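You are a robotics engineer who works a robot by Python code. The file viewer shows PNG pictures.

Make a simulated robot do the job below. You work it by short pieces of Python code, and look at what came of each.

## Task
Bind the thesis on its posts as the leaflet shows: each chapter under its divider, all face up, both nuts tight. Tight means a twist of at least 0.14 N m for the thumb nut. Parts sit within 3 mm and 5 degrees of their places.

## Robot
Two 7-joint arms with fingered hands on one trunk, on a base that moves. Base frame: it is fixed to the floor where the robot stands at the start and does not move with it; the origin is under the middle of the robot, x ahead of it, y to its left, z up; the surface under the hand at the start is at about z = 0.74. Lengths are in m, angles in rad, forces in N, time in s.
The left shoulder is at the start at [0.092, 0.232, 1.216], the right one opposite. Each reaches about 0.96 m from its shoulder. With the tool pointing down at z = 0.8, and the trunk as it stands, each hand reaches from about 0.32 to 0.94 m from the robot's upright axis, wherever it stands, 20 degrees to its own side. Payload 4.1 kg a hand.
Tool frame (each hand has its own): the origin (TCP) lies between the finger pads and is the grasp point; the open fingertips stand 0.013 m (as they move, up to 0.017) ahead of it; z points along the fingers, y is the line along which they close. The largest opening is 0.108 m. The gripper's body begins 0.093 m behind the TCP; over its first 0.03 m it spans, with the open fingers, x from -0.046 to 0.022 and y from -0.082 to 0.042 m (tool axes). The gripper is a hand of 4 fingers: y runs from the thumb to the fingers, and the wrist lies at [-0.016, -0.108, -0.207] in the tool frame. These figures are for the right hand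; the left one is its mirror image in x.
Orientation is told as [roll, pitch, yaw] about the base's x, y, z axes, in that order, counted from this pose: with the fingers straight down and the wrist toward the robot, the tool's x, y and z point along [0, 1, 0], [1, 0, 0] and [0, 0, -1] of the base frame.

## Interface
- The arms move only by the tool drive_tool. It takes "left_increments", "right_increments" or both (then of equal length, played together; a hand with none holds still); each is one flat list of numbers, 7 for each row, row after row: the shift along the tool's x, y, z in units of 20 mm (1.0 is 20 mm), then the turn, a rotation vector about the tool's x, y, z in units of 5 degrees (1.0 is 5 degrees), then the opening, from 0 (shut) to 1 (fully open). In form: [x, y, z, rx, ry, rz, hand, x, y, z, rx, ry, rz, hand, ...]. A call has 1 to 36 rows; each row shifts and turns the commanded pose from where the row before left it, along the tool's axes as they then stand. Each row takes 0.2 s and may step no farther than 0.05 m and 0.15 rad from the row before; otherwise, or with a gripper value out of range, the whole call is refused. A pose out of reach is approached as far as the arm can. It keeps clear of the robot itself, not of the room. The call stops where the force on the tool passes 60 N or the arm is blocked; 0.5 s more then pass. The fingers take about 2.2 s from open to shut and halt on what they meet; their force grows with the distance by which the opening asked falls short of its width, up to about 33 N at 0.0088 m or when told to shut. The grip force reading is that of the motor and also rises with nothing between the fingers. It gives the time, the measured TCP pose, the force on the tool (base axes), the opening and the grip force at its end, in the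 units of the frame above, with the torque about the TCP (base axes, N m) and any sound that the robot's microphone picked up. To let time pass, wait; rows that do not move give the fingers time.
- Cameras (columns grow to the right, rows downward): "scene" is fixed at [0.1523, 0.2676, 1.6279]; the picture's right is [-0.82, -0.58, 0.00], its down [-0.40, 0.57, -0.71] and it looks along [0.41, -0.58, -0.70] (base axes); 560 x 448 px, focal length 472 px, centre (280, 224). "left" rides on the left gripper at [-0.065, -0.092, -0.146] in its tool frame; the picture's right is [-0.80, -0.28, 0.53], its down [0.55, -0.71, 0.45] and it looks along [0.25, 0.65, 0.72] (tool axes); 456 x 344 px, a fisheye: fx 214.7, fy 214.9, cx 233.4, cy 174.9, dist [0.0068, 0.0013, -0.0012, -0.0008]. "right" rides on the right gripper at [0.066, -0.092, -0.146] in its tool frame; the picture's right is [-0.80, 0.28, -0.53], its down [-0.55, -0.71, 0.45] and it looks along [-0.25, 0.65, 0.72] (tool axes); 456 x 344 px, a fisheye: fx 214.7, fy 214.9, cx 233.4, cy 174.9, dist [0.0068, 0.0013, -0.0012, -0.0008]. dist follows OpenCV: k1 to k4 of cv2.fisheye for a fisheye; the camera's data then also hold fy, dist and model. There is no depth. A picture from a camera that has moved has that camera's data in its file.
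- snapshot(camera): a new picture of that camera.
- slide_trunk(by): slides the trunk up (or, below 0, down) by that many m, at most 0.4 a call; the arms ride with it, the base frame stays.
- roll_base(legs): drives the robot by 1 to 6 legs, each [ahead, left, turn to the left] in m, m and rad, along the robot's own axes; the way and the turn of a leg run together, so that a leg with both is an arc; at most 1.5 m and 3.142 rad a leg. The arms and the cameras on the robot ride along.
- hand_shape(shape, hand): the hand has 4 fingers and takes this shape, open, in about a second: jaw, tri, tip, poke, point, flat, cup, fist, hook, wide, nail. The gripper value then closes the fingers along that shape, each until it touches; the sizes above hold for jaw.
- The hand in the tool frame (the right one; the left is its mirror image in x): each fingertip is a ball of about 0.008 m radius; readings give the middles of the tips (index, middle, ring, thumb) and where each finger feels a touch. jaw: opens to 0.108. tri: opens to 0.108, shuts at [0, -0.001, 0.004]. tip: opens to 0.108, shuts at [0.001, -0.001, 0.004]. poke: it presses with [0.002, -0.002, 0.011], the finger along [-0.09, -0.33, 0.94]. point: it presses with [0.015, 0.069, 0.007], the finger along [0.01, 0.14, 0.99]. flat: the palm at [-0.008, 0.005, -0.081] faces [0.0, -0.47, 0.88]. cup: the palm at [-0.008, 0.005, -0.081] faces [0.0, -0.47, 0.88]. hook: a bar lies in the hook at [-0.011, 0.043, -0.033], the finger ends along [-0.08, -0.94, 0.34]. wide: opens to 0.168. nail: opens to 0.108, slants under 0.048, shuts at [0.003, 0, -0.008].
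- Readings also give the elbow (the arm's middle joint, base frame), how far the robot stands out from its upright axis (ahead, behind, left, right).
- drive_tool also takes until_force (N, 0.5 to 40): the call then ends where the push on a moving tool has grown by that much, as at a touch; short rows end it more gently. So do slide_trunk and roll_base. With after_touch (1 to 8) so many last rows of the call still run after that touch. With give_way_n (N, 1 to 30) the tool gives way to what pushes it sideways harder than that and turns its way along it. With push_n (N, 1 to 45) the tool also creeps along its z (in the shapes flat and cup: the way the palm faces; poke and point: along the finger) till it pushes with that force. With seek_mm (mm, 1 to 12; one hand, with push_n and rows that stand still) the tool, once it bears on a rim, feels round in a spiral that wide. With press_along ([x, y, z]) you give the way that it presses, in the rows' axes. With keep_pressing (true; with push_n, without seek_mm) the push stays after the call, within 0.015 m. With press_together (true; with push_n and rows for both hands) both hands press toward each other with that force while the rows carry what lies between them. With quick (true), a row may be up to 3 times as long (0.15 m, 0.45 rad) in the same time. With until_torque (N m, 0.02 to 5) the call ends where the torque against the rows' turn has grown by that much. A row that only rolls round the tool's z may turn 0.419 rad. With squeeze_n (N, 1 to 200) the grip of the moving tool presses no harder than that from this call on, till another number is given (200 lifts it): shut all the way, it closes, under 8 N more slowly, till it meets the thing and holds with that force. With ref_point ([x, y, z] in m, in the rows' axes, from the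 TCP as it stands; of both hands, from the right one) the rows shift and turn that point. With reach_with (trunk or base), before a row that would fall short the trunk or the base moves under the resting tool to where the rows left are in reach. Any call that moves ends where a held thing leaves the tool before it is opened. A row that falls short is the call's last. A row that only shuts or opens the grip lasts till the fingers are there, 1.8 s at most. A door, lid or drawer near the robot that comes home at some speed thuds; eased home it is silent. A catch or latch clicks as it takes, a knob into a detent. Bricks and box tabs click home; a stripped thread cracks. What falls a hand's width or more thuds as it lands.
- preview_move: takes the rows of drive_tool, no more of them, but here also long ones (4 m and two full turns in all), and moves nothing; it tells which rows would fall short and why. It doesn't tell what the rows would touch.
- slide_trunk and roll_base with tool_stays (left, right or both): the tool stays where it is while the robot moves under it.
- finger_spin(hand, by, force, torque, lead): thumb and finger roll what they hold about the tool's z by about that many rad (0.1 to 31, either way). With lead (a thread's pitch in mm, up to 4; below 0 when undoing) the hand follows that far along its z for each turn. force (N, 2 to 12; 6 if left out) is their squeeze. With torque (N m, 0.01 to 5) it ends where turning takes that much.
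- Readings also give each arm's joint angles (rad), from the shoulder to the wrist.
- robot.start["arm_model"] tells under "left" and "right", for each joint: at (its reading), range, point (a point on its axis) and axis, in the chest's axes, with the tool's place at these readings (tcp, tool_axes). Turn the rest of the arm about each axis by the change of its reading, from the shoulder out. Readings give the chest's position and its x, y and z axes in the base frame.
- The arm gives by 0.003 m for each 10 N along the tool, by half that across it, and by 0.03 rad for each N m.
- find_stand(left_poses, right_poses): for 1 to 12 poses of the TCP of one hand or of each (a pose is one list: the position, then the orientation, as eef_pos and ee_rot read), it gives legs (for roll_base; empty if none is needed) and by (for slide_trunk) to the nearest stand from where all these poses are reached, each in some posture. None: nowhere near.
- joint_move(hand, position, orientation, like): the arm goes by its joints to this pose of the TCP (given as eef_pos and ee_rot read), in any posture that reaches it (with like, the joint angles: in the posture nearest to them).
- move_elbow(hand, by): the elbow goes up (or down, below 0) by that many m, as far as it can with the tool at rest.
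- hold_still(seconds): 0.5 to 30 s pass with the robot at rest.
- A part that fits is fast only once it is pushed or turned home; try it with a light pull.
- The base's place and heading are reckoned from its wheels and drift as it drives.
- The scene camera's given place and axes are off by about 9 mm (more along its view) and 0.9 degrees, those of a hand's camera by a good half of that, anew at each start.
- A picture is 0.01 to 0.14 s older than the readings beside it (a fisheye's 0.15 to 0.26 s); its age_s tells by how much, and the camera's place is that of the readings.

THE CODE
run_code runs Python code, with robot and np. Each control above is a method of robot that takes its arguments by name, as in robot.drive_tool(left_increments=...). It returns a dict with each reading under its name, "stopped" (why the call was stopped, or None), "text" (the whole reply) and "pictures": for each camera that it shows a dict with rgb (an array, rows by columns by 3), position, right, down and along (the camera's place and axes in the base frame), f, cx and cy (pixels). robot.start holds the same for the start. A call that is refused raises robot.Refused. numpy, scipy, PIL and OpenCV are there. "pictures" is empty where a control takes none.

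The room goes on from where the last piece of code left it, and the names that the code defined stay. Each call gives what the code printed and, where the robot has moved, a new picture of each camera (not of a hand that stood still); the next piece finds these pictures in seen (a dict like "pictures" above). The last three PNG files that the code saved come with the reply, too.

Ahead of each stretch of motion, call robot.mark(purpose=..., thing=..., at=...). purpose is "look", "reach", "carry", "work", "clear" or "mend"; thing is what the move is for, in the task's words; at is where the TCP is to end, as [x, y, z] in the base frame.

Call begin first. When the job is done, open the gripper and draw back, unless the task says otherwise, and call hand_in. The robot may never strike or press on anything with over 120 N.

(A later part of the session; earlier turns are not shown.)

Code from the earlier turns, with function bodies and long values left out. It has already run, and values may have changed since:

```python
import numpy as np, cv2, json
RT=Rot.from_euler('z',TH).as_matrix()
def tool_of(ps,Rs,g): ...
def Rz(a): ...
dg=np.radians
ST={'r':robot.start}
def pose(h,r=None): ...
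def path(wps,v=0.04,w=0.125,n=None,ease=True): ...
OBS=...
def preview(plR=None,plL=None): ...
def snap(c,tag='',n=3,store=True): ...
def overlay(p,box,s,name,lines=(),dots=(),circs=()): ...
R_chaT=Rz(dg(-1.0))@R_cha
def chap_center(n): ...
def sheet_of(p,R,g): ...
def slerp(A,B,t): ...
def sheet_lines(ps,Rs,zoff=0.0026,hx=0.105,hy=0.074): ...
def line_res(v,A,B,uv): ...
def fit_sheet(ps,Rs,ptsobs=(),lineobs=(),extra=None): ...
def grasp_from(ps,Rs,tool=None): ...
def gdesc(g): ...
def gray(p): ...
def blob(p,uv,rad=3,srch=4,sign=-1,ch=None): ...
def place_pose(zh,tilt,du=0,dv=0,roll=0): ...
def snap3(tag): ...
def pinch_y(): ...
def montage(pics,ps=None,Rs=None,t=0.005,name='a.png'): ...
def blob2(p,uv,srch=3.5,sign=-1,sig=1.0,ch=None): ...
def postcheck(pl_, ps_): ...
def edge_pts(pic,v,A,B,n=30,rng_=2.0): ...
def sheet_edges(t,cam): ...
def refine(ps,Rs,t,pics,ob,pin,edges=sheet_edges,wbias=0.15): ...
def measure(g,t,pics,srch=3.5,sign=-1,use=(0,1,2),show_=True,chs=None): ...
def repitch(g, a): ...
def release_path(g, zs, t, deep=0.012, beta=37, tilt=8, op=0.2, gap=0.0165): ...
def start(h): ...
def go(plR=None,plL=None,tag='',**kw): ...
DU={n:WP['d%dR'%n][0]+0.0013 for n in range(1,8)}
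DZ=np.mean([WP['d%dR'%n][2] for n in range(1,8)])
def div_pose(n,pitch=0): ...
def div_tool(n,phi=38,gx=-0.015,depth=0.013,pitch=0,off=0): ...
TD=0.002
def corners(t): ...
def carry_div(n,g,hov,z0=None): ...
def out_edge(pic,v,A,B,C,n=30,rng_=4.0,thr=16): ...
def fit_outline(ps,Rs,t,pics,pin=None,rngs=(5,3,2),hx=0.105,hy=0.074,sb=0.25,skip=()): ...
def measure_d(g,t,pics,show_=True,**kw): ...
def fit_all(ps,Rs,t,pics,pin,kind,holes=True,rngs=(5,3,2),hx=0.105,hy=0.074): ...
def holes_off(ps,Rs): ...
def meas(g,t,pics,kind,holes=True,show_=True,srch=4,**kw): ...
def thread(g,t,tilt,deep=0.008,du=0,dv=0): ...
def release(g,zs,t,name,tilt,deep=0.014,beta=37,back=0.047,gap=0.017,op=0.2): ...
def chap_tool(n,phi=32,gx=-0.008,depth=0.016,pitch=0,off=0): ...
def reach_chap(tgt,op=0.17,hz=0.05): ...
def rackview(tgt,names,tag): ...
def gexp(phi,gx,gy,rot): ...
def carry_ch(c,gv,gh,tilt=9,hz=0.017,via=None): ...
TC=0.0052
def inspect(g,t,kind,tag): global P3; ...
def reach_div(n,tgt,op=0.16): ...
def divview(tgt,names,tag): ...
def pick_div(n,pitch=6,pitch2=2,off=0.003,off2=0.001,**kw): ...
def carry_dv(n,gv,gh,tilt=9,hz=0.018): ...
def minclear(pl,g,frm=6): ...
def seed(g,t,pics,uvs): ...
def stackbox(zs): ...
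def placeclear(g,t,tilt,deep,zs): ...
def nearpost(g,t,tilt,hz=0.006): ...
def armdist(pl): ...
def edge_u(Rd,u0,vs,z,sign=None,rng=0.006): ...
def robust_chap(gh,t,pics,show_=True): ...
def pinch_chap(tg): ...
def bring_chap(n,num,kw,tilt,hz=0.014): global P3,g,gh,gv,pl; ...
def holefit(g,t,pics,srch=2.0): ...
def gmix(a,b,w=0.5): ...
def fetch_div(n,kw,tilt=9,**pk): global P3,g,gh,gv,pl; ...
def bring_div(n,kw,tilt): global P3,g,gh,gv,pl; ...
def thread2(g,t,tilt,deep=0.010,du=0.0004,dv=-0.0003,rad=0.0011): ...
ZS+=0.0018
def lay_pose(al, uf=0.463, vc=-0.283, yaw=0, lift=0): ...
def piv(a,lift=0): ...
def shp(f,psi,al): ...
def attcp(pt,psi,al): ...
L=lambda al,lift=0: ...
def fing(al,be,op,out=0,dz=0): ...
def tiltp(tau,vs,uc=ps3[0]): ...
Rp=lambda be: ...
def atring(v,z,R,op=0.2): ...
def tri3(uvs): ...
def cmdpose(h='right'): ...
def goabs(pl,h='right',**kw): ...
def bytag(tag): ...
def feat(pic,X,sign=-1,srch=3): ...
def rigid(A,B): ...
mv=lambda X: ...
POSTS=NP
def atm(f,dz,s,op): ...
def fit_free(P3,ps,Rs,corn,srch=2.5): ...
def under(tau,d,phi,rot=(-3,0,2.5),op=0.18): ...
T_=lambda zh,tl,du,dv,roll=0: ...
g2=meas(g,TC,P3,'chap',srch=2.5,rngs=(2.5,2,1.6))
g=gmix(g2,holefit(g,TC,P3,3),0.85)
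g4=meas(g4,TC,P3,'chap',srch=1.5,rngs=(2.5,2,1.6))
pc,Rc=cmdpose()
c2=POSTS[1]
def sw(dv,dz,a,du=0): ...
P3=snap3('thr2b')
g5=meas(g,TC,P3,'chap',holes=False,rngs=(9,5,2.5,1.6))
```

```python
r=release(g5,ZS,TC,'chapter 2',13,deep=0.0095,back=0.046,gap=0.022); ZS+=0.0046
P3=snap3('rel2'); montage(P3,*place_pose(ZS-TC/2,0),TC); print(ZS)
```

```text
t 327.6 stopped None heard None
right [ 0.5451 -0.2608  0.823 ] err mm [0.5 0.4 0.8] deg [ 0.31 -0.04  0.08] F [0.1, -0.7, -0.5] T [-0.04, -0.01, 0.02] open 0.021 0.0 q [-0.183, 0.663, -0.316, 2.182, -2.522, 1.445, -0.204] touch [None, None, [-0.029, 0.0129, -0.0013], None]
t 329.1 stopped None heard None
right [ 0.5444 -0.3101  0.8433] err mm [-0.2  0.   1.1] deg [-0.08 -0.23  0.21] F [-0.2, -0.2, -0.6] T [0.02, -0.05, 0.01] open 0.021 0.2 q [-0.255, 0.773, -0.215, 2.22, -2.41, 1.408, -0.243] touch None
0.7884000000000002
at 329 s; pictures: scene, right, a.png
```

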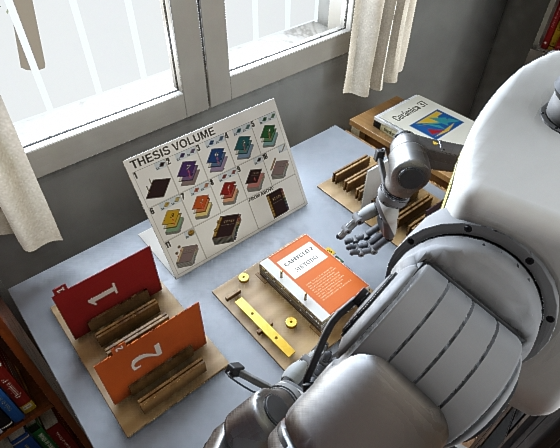

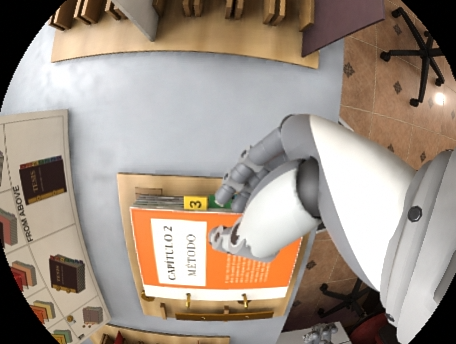

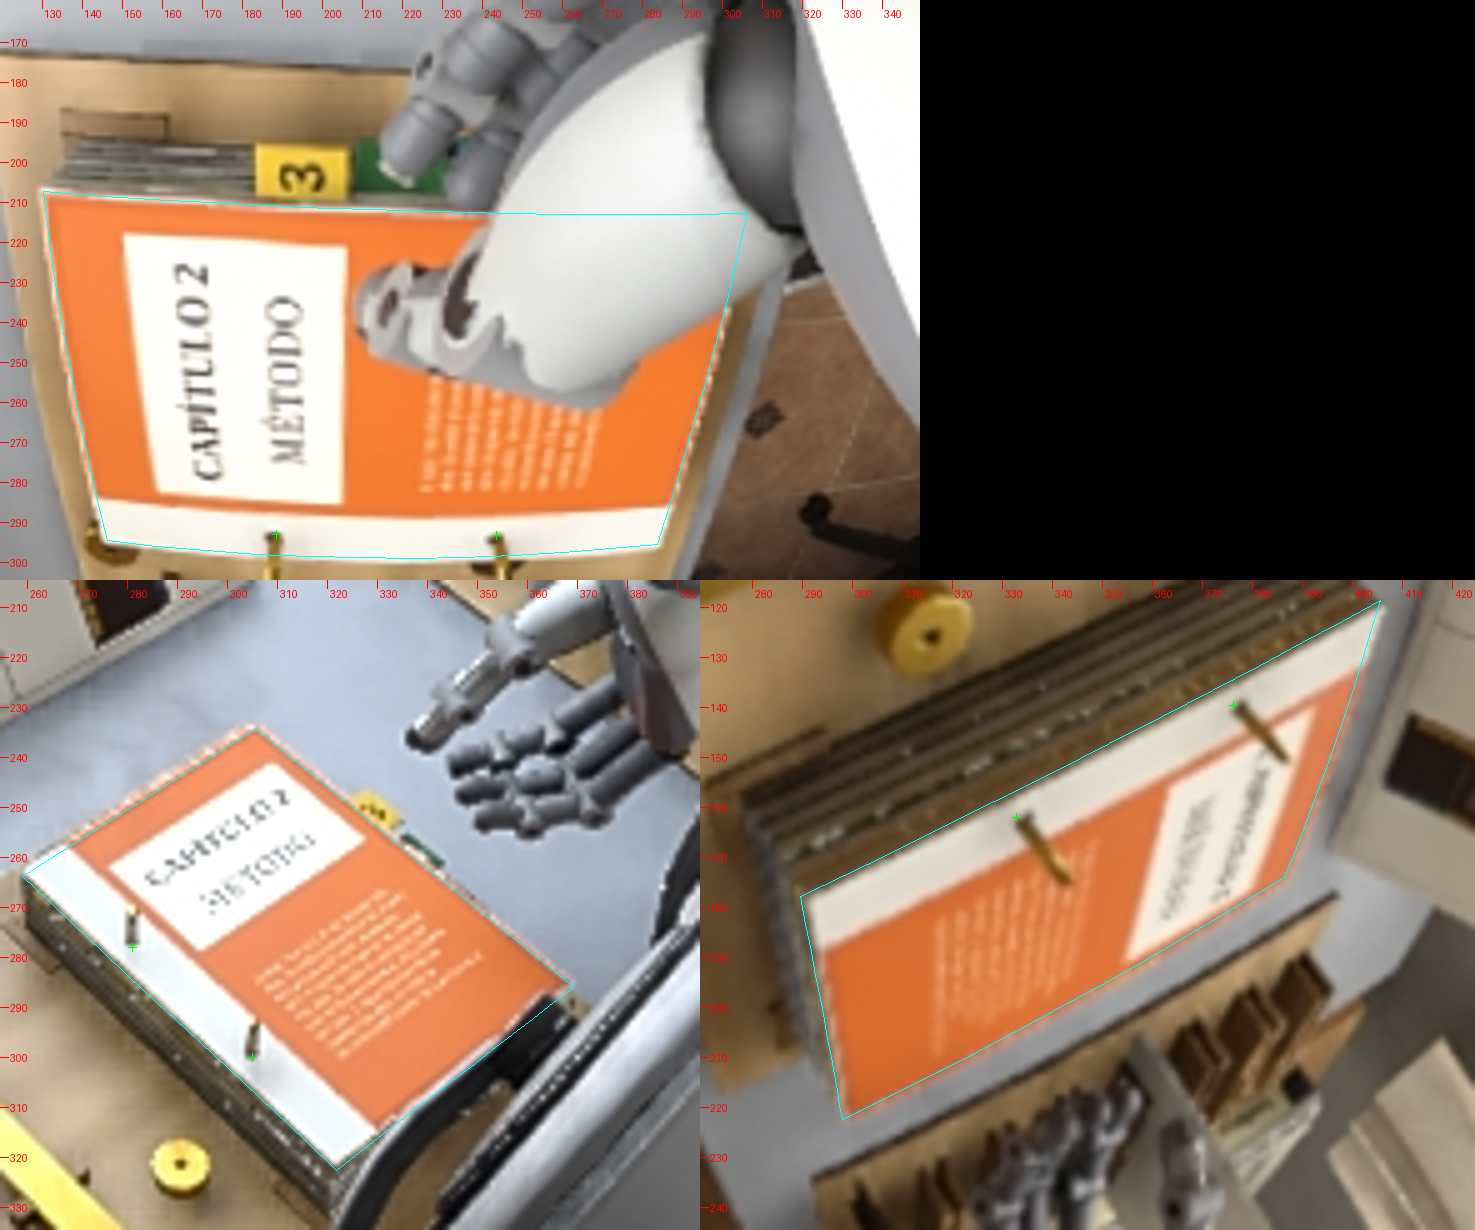

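```python
ZS=0.789; OBS['stack']=stackbox(ZS)
def reach_div(n,tgt,op=0.16):
    p,R=pose('right'); pt,Rt=tgt; o0=ST['r']['right_opening']/0.108; um=max(0.63,pt[0]-0.035)
    w2=[(p,R,o0),(np.array([0.565,p[1]+0.02,p[2]+0.04]),slerp(R,Rt,0.08),o0),(np.array([0.6,-0.18,0.94]),slerp(R,Rt,0.42),op),(np.array([0.5*(um+pt[0]) if pt[0]<0.63 else um,pt[1]-0.12,0.972]),slerp(R,Rt,0.88),op),(pt+[0,-0.012,0.068],Rt,op),(pt+[0,0,0.045],Rt,op)]
    return path(w2,v=0.042,w=0.125)
kw2=dict(phi=32,gx=-0.022,depth=0.013); t=div_tool(2,pitch=3,off=0.001,**kw2); pl=reach_div(2,t)
a,b=minclear(pl,None,1); rr=preview(pl+[(*t,0.16)]); print(armdist(pl+[(*t,0.16)]))
if a>0.015 and 'every row' in rr['text']:
    robot.mark(purpose='reach',thing='divider 2',at=list(RT@t[0]))
    r=go(pl); Rd=divview(t,[2,1],'hd2'); print(edge_u(Rd,DU[2],[0.066,0.175,0.19,0.25,0.26],DZ))
```

```text
rows 20 arm (0.02, 'pipR', 'drack') sheet None end q [ 1.19  0.23 -1.46  1.77 -2.86  1.43 -0.81] ikerr 0.0
every row is in reach
right fingertips at the last pose, as now bent (base frame): [[0.617, -0.004, 0.882], [0.614, -0.019, 0.873], [0.61, -0.036, 0.866], [0.579, -0.003, 0.877]]
(0.069, 'ring', 'cam')
t 333.7 stopped None heard None
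right [0.5775 0.1458 0.9247] err mm [-1.3  3.6 -1.5] deg [ 0.03 -0.09 -0.24] F [-0.3, 0.2, 0.5] T [0.03, 0.0, -0.01] open 0.0178 0.0 q [1.185, 0.22, -1.449, 1.778, -2.868, 1.449, -0.812] touch None
[0.581, 0.5824, 0.5802, 0.5828, 0.5828]
at 334 s; pictures: scene, right, left, b.png
```

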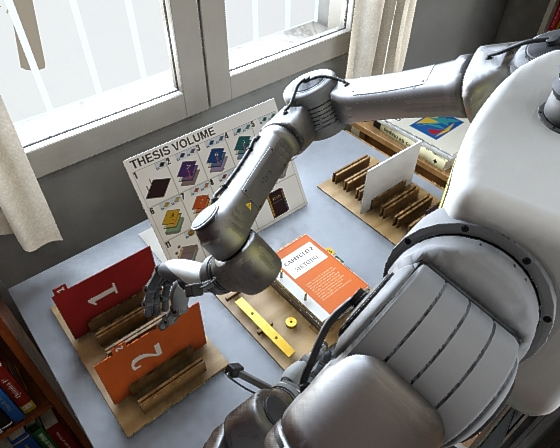

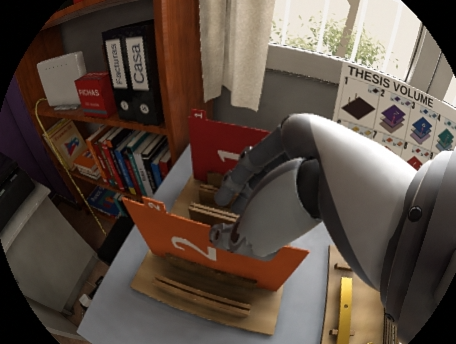

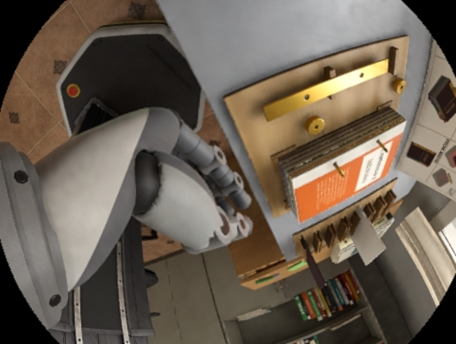

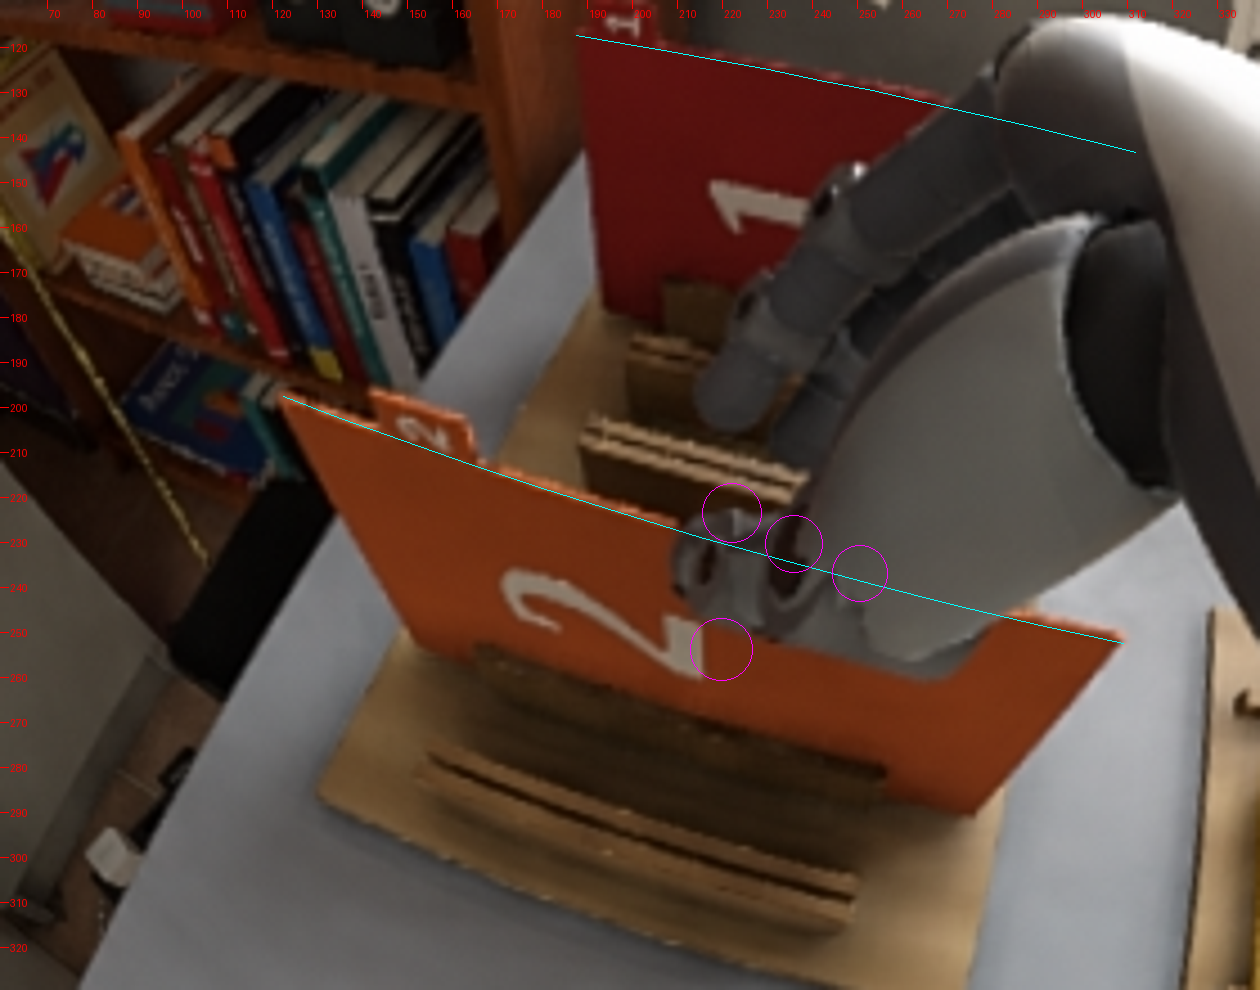

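```python
DU[2]=0.581
fetch_div(2,kw2,tilt=16,pitch=3,pitch2=2,off=0.001,off2=0.0005)
```

```text
t 336.6 stopped None heard None
right [0.581  0.1411 0.88  ] err mm [ 1.3 -1.1 -1.2] deg [ 0.03 -0.09 -0.24] F [-0.1, 0.6, 0.2] T [0.0, 0.01, -0.02] open 0.0178 0.0 q [1.241, 0.185, -1.611, 1.695, -2.869, 1.358, -0.654] touch None
t 337.9 stopped None heard None
right [0.5795 0.1404 0.8812] err mm [-0.7 -1.8 -0. ] deg [-0.03 -0.01  0.33] F [-0.3, -0.2, 0.3] T [-0.03, -0.06, 0.08] open 0.0001 33.1 q [1.241, 0.194, -1.606, 1.696, -2.852, 1.335, -0.663] touch [[0.009, -0.0001, 0.0033], [-0.0099, -0.0012, 0.0029], [-0.0267, 0.0002, 0.0007], [0.0008, -0.0021, 0.0028]]
[[0.0082, 0.0049, 0.0044], [-0.0098, 0.0053, 0.0029], [-0.0272, 0.0049, 0.0004], [0.0007, -0.0069, 0.0036]]
rows 27 arm (0.031, 'pipR', 'stack') sheet (0.019, 'drack') end q [-0.41  0.86 -0.39  2.32 -2.79  0.84 -0.16] ikerr 0.0
every row is in reach
right fingertips at the last pose, as now bent (base frame): [[0.446, -0.394, 0.861], [0.432, -0.382, 0.856], [0.419, -0.372, 0.852], [0.439, -0.385, 0.87]]
t 343.9 stopped None heard None
right [ 0.5218 -0.2684  0.8639] err mm [ 1.  -1.7  0.6] deg [-0.23  0.38 -0.27] F [-0.1, 0.0, -1.0] T [-0.03, 0.03, 0.0] open 0.0001 32.4 q [-0.478, 0.733, -0.281, 2.314, -2.717, 0.887, -0.353] touch [[0.009, 0.0011, 0.0036], [-0.0087, -0.0005, 0.0026], [-0.0272, -0.002, 0.0002], [0.0007, -0.0013, 0.0027]]
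rs:30/0.3 rb:30/-0.1 rf:16/0.1 rt:30/-0.0 ss:27/-0.3 sb:30/0.4 sf:29/-0.6 st:30/-0.5 ls:30/-1.2 lb:30/-0.1 lt:30/0.3 | holes  | dR [ 0.9  0.3  0.1 -0.3  0.4  1.5]
HOLES-POSTS mm [[2.5, -1.6, 15.9], [2.5, -3.0, 12.2]] tilt 18.0 tcp in sheet mm [-24.8 -59.4  -0.4] phi 33.6 tool-vs-sheet rot(xyz tool) [-2.7 -0.1 -4.6]
rs:29/0.1 rb:30/-0.2 rf:16/0.2 rt:30/-0.2 ss:29/-0.1 sb:30/0.4 sf:29/-0.7 st:30/-0.6 ls:30/-0.6 lb:30/-0.3 lt:30/0.1 | holes r[-0.4, -1.1] r[0.6, -0.1] s[-0.2, -0.3] s[0.0, -0.2] l[-1.0, -0.8] l[-0.6, -0.6] | dR [ 1.   0.4 -0.3  0.   0.9  1.5]
HOLES-POSTS mm [[2.1, -1.5, 16.8], [2.1, -3.0, 13.1]] tilt 17.9 tcp in sheet mm [-24.5 -59.1  -1. ] phi 33.6 tool-vs-sheet rot(xyz tool) [-2.8 -0.1 -4.6]
([(0.0044, 'pipR'), (0.0122, 'pipM')], [(0.004, 'pipR', 'stack'), (0.012, 'pipM', 'stack')], array([-0.48,  0.69, -0.3 ,  2.21, -2.66,  0.82, -0.4 ]))
at 344 s; pictures: scene, right, left, a.png
```

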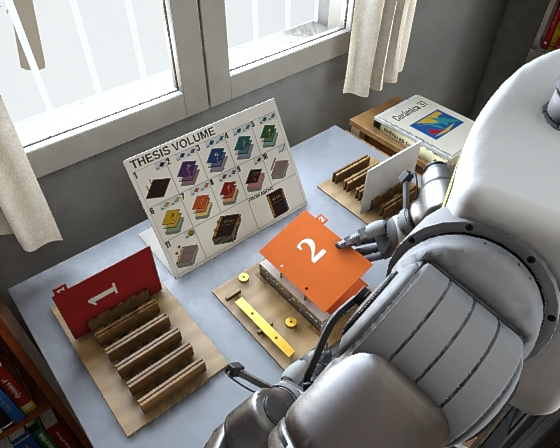

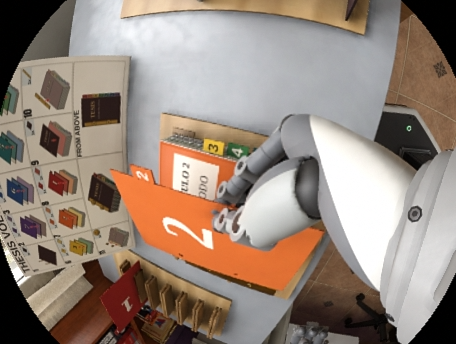

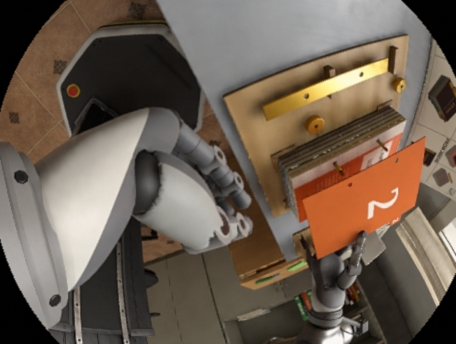

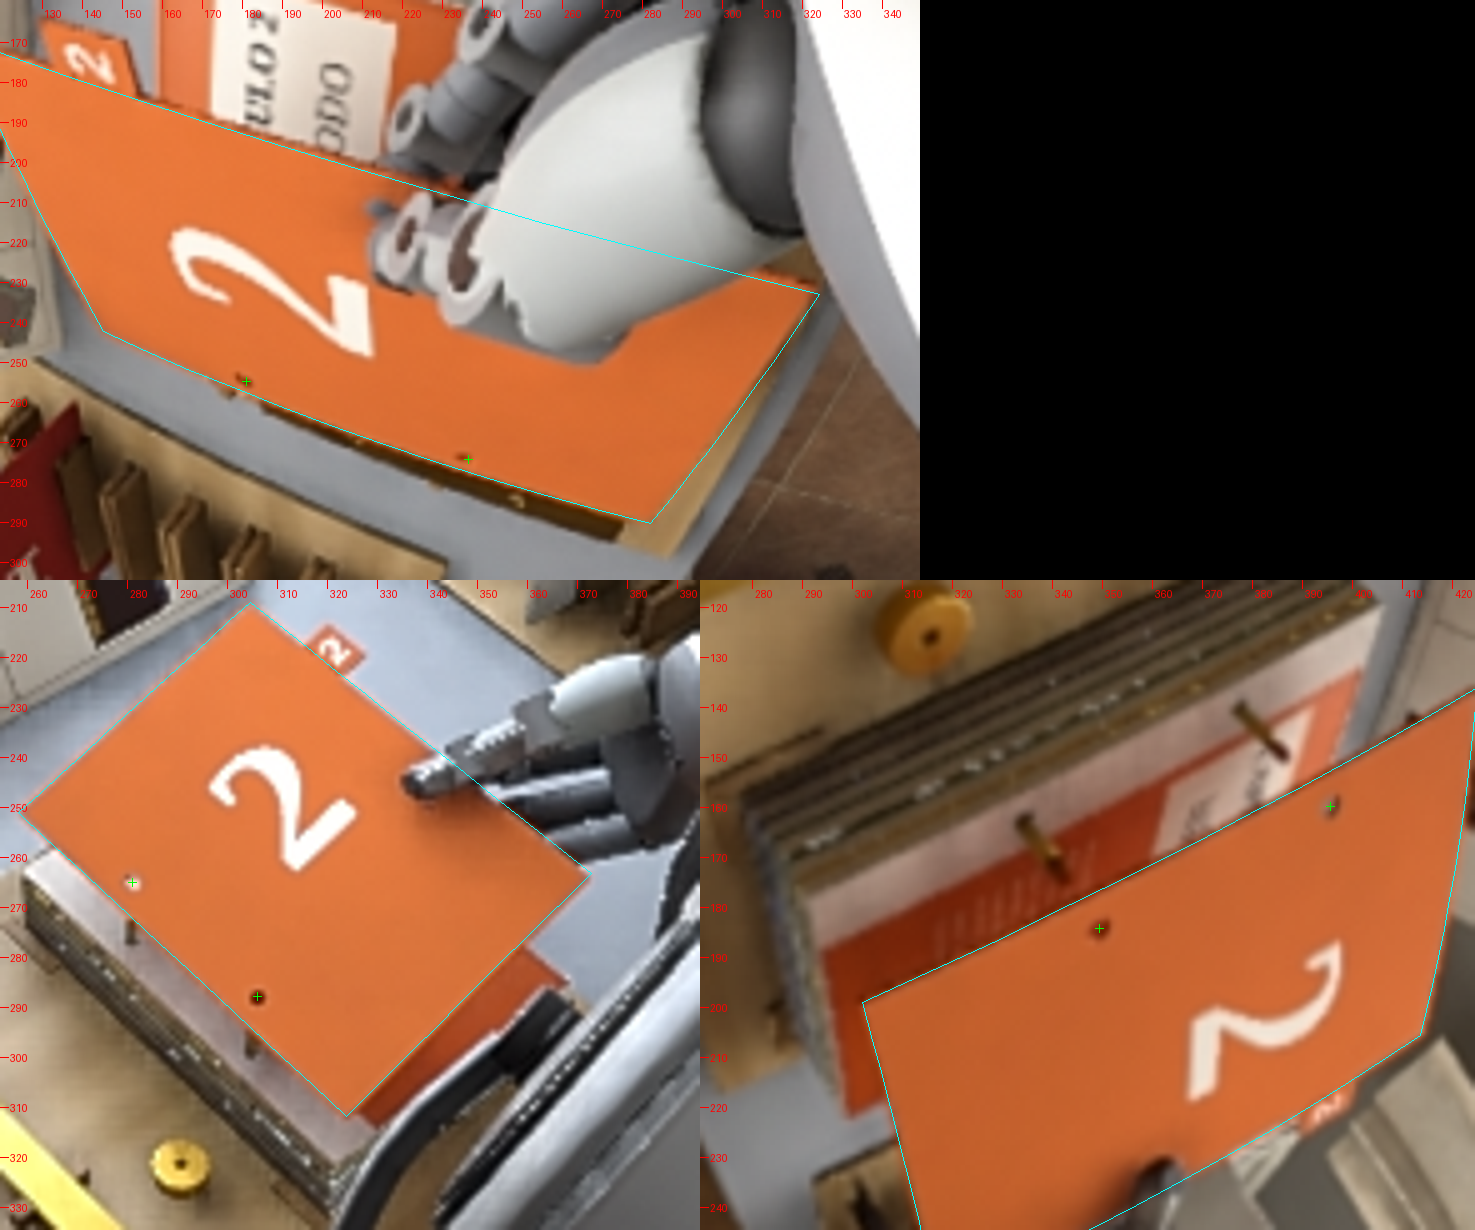

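```python
POSTS[0,1]-=0.0005; POST=POSTS.mean(0); YAW=float(np.arctan2(*(POSTS[0]-POSTS[1])[[1,0]])); print(POST,np.degrees(YAW))
r=thread2(g,TD,17,deep=0.009,du=0.0006,dv=-0.0005); g2=inspect(g,TD,'plain','thd2')
```

```text
[ 0.5433 -0.1503  0.8138] -0.08832050028278829
t 347.0 stopped None heard None
right [ 0.5195 -0.2685  0.8418] err mm [ 0.4 -1.7  1.5] deg [-0.08  0.02 -0.06] F [0.0, -1.2, 0.3] T [-0.01, -0.02, 0.01] open 0.0001 33.4 q [-0.471, 0.709, -0.304, 2.253, -2.704, 0.867, -0.347] touch [[0.0091, 0.0003, 0.0036], [-0.0093, -0.0019, 0.003], [-0.0272, -0.0025, 0.0001], [0.0009, -0.0027, 0.0035]]
rs:29/0.1 rb:30/-0.2 rf:15/-0.1 rt:30/-0.4 ss:30/-0.4 sb:30/0.5 sf:30/-0.3 st:30/-0.6 ls:30/-1.2 lb:30/-0.2 lt:30/-0.0 | holes  | dR [ 0.3  0.2 -0.2  2.1  0.7 -0.9]
HOLES-POSTS mm [[1.5, -0.3, -8.1], [1.4, -0.0, -8.6]] tilt 16.7 tcp in sheet mm [-24.4 -61.7   0.9] phi 33.4 tool-vs-sheet rot(xyz tool) [-3.3 -0.1 -4.6]
at 347 s; pictures: scene, right, a.png
```

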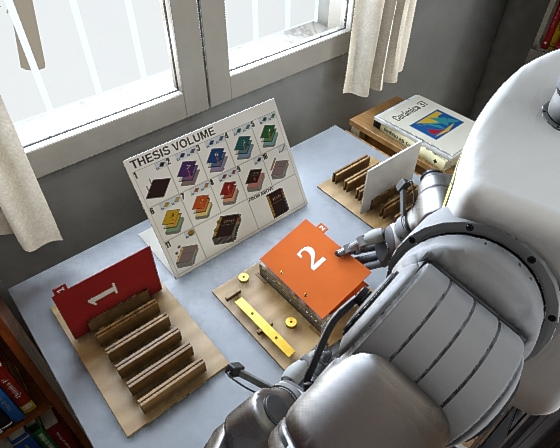

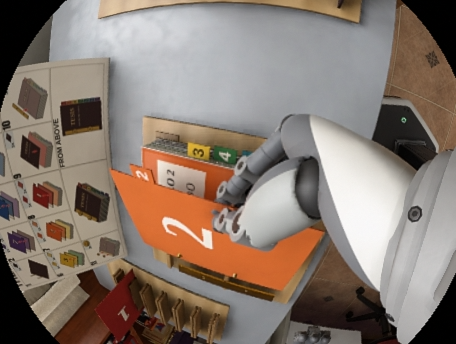

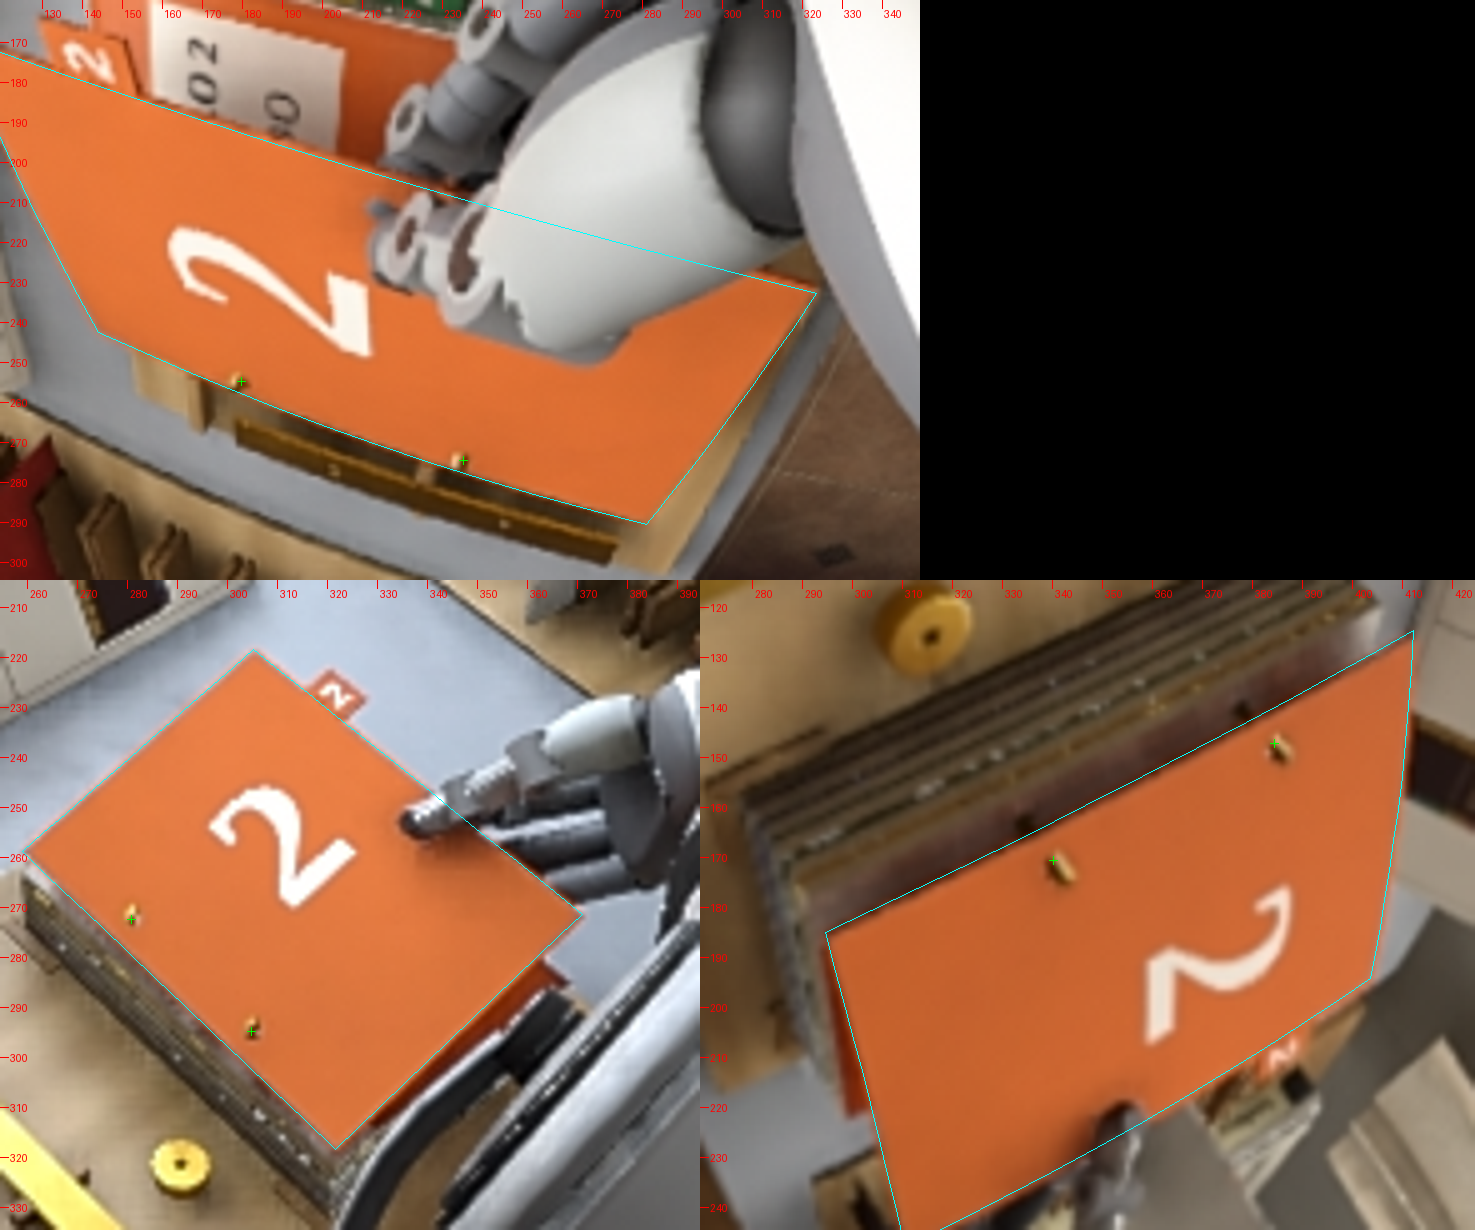

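```python
r=release(g,ZS,TD,'divider 2',17,deep=0.010,back=0.046,gap=0.021); ZS+=0.0018; OBS['stack']=stackbox(ZS)
P3=snap3('reld2'); montage(P3,*place_pose(ZS-TD/2,0),TD,name='b.png')
kwD=dict(phi=32,gx=-0.005,depth=0.021); tD=chap_tool('D',off=-0.0005,**kwD)
pl=reach_chap(tD); a,b=minclear(pl,None,1); rr=preview(pl+[(*tD,0.17)])
if not r['stopped'] and a>0.015 and 'every row' in rr['text']:
    robot.mark(purpose='reach',thing='chapter 1',at=list(RT@tD[0]))
    r=go(pl); Rd=rackview(tD,['D','cov'],'hc1')
```

```text
t 349.2 stopped None heard None
right [ 0.5251 -0.2618  0.8267] err mm [-0.8  2.4  0.3] deg [ 0.24 -0.16  0.35] F [0.2, 0.3, -0.7] T [-0.01, 0.01, -0.02] open 0.0214 0.0 q [-0.243, 0.634, -0.297, 2.234, -2.562, 1.466, -0.209] touch None
t 350.9 stopped None heard None
right [ 0.525  -0.3145  0.8457] err mm [-0.9 -1.2 -0.7] deg [-0.12  0.13 -0.01] F [0.5, -0.4, -0.3] T [0.0, -0.03, -0.01] open 0.0214 0.1 q [-0.318, 0.745, -0.18, 2.265, -2.431, 1.428, -0.25] touch None
rows 16 arm (0.044, 'pipR', 'ch1') sheet None end q [ 0.67  1.23 -1.05  1.44 -1.75  1.99  0.8 ] ikerr 0.0
every row is in reach
right fingertips at the last pose, as now bent (base frame): [[0.452, -0.724, 0.875], [0.456, -0.708, 0.865], [0.461, -0.692, 0.858], [0.491, -0.726, 0.87]]
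t 354.7 stopped None heard None
right [ 0.6392 -0.5777  0.9228] err mm [ 1.4  0.6 -0.5] deg [-0.03  0.06  0.31] F [-0.3, 0.5, 0.1] T [0.02, 0.03, -0.04] open 0.0183 0.0 q [0.682, 1.246, -1.068, 1.464, -1.731, 1.976, 0.812] touch None
at 355 s; pictures: scene, right, left, b.png, a.png
```

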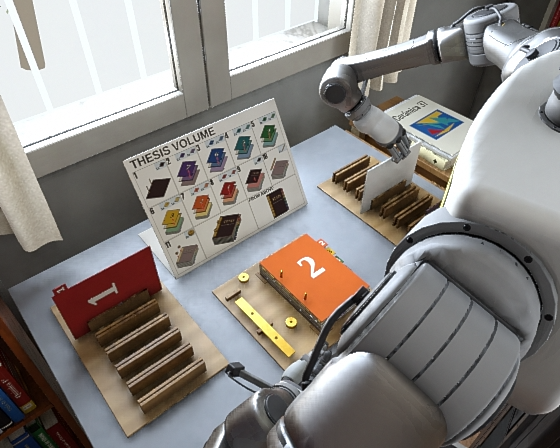

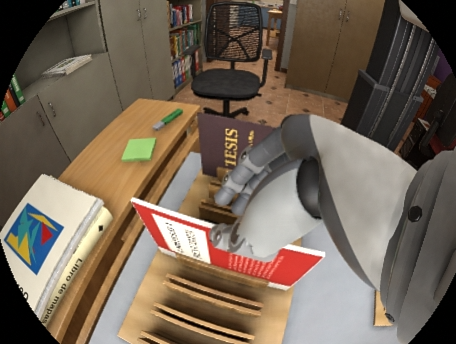

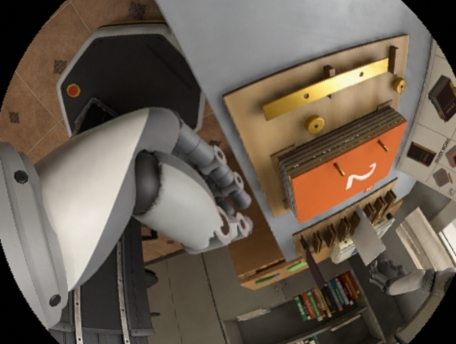

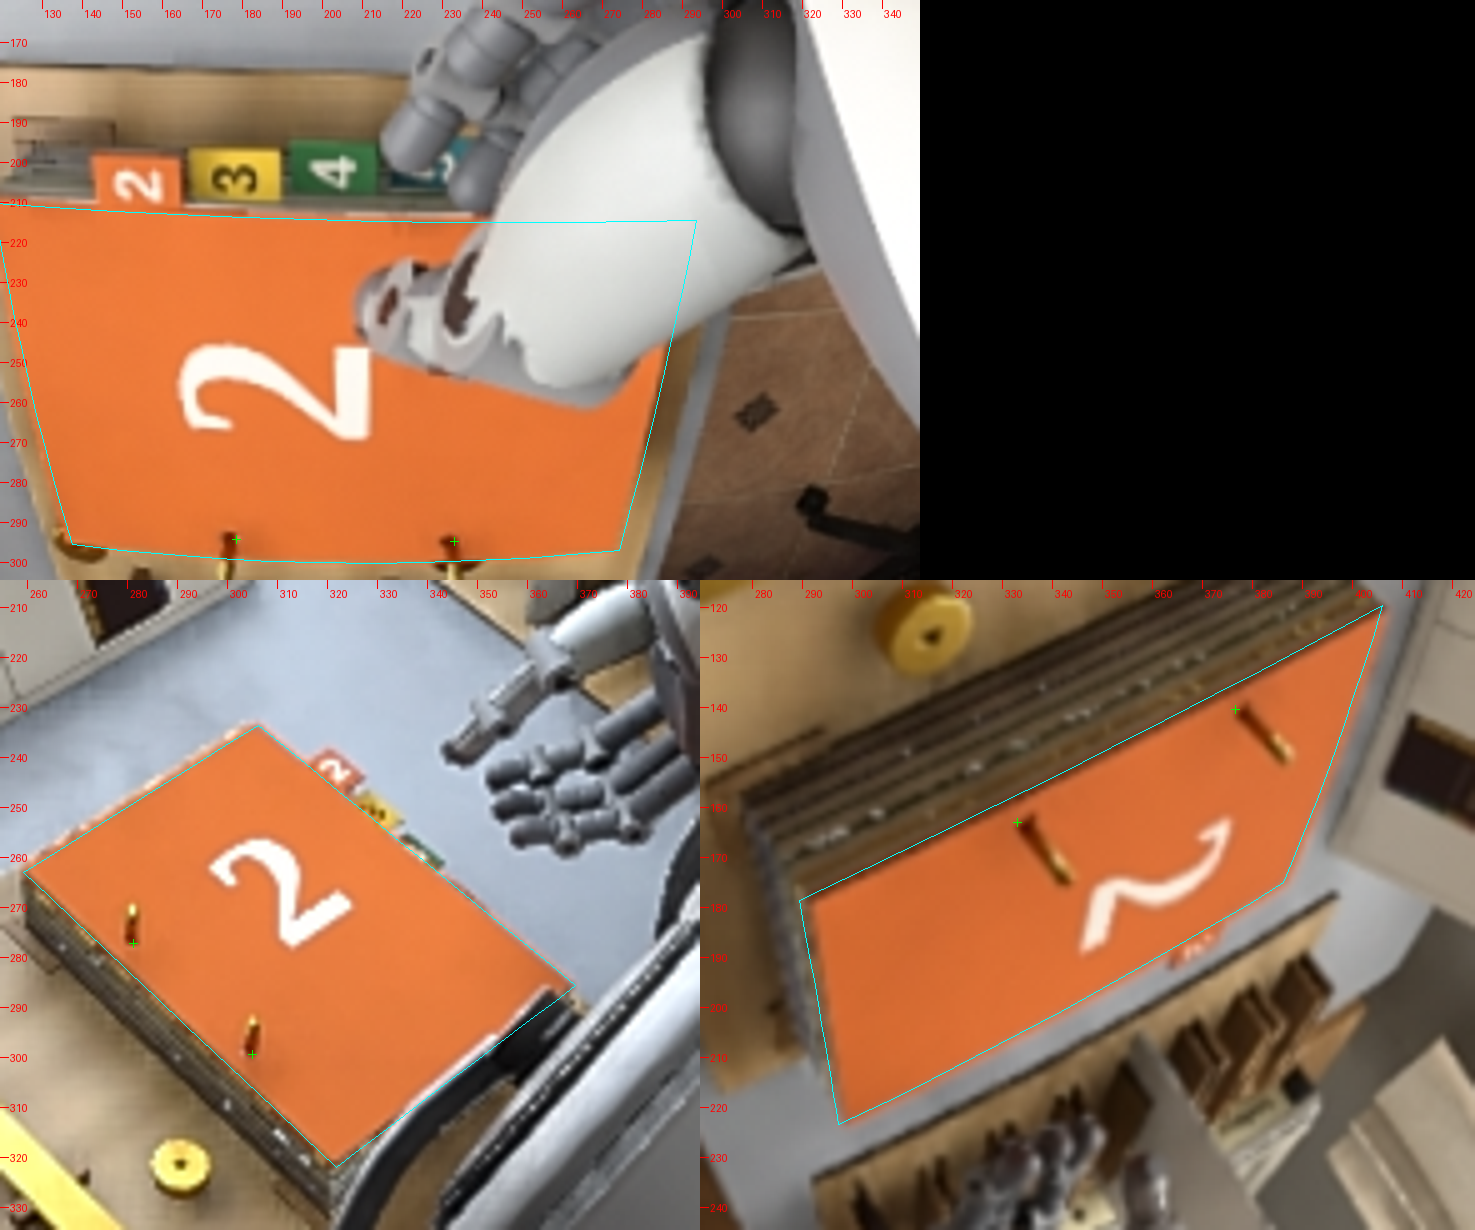

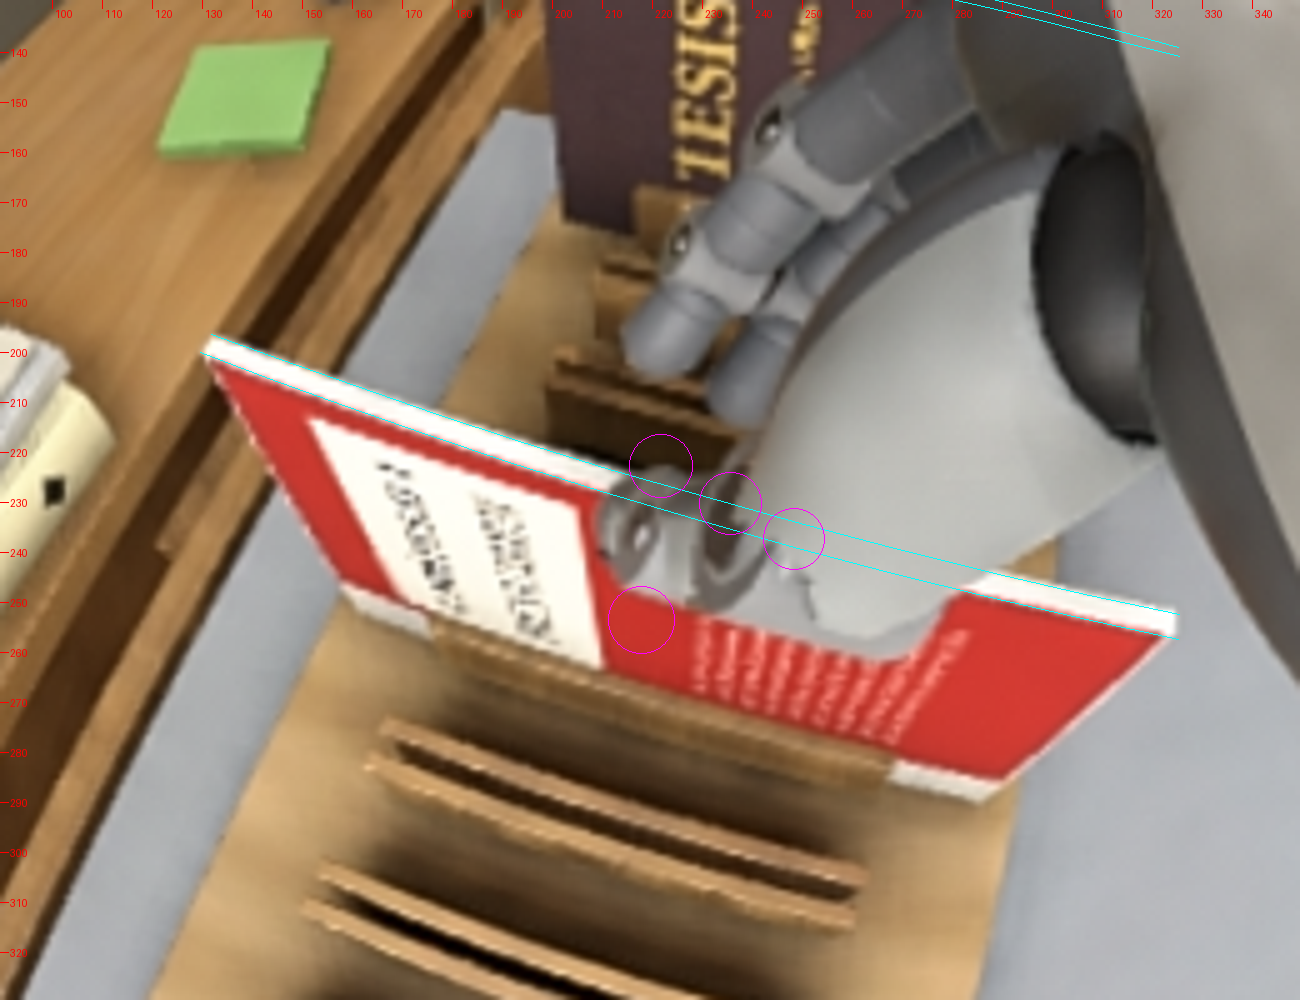

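```python
r=go(path([(*pose('right'),0.17),(tD[0]+[0,0,0.025],tD[1],0.17),(*tD,0.17)],v=0.018),until_force=8)
gv=gexp(32,-0.005,-0.074+0.021,[-0.3,0,-3]); cD=chap_center('D'); tv=tool_of(cD,R_chaT,gv)
if not r['stopped']:
    r=go([(*tD,0),(*tD,0),(tv[0],slerp(tD[1],tv[1],0.5),0),(*tv,0),(*tv,0)])
    ok=(not r['stopped']) and r['right_grasp_force']>15 and r.get('right_touch') is not None and all(x is not None for x in r['right_touch'])
    if ok and abs(r['right_wrist_force'][0])<1.6:
        robot.mark(purpose='carry',thing='chapter 1',at=list(RT@tool_of(*place_pose(0.80,dg(17)),gv)[0]))
        r=go(path([(*tv,0),(tv[0]+[0,0,0.045],tv[1],0)],v=0.01))
Rd=snap('right','lift1'); ps,Rs=sheet_of(*pose('right'),gv); ln,ho=sheet_lines(ps,Rs,0.0023); overlay(Rd,(100,140,370,320),4.5,'a.png',lines=ln,dots=ho)
```

```text
t 357.2 stopped None heard None
right [ 0.638  -0.5779  0.8742] err mm [0.2 0.3 0.9] deg [-0.08  0.17 -0.38] F [1.2, -0.2, -0.1] T [0.02, -0.01, 0.0] open 0.0183 0.0 q [0.773, 1.203, -1.311, 1.365, -1.67, 1.812, 0.801] touch None
t 358.8 stopped None heard None
right [ 0.6384 -0.5776  0.8737] err mm [0.  0.6 0.4] deg [ 0.39  0.06 -0.37] F [-1.0, 0.0, 1.0] T [0.0, 0.05, 0.03] open 0.0 32.9 q [0.78, 1.192, -1.321, 1.358, -1.681, 1.829, 0.759] touch [[0.0099, 0.0004, 0.0042], [-0.0103, -0.0003, 0.0028], [-0.0268, 0.0003, 0.0007], [0.0012, -0.0033, 0.003]]
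t 360.9 stopped None heard None
right [ 0.6373 -0.5785  0.9173] err mm [-1.1 -0.3 -1. ] deg [-0.   -0.24  0.16] F [0.5, 0.1, -0.9] T [0.0, 0.0, 0.01] open 0.0 32.8 q [0.866, 1.267, -1.388, 1.454, -1.62, 1.843, 0.791] touch [[0.0083, 0.0021, 0.0039], [-0.0109, -0.0004, 0.0025], [-0.0274, -0.002, -0.001], [0.0009, -0.0042, 0.0027]]
at 361 s; pictures: scene, right, left, a.png
```

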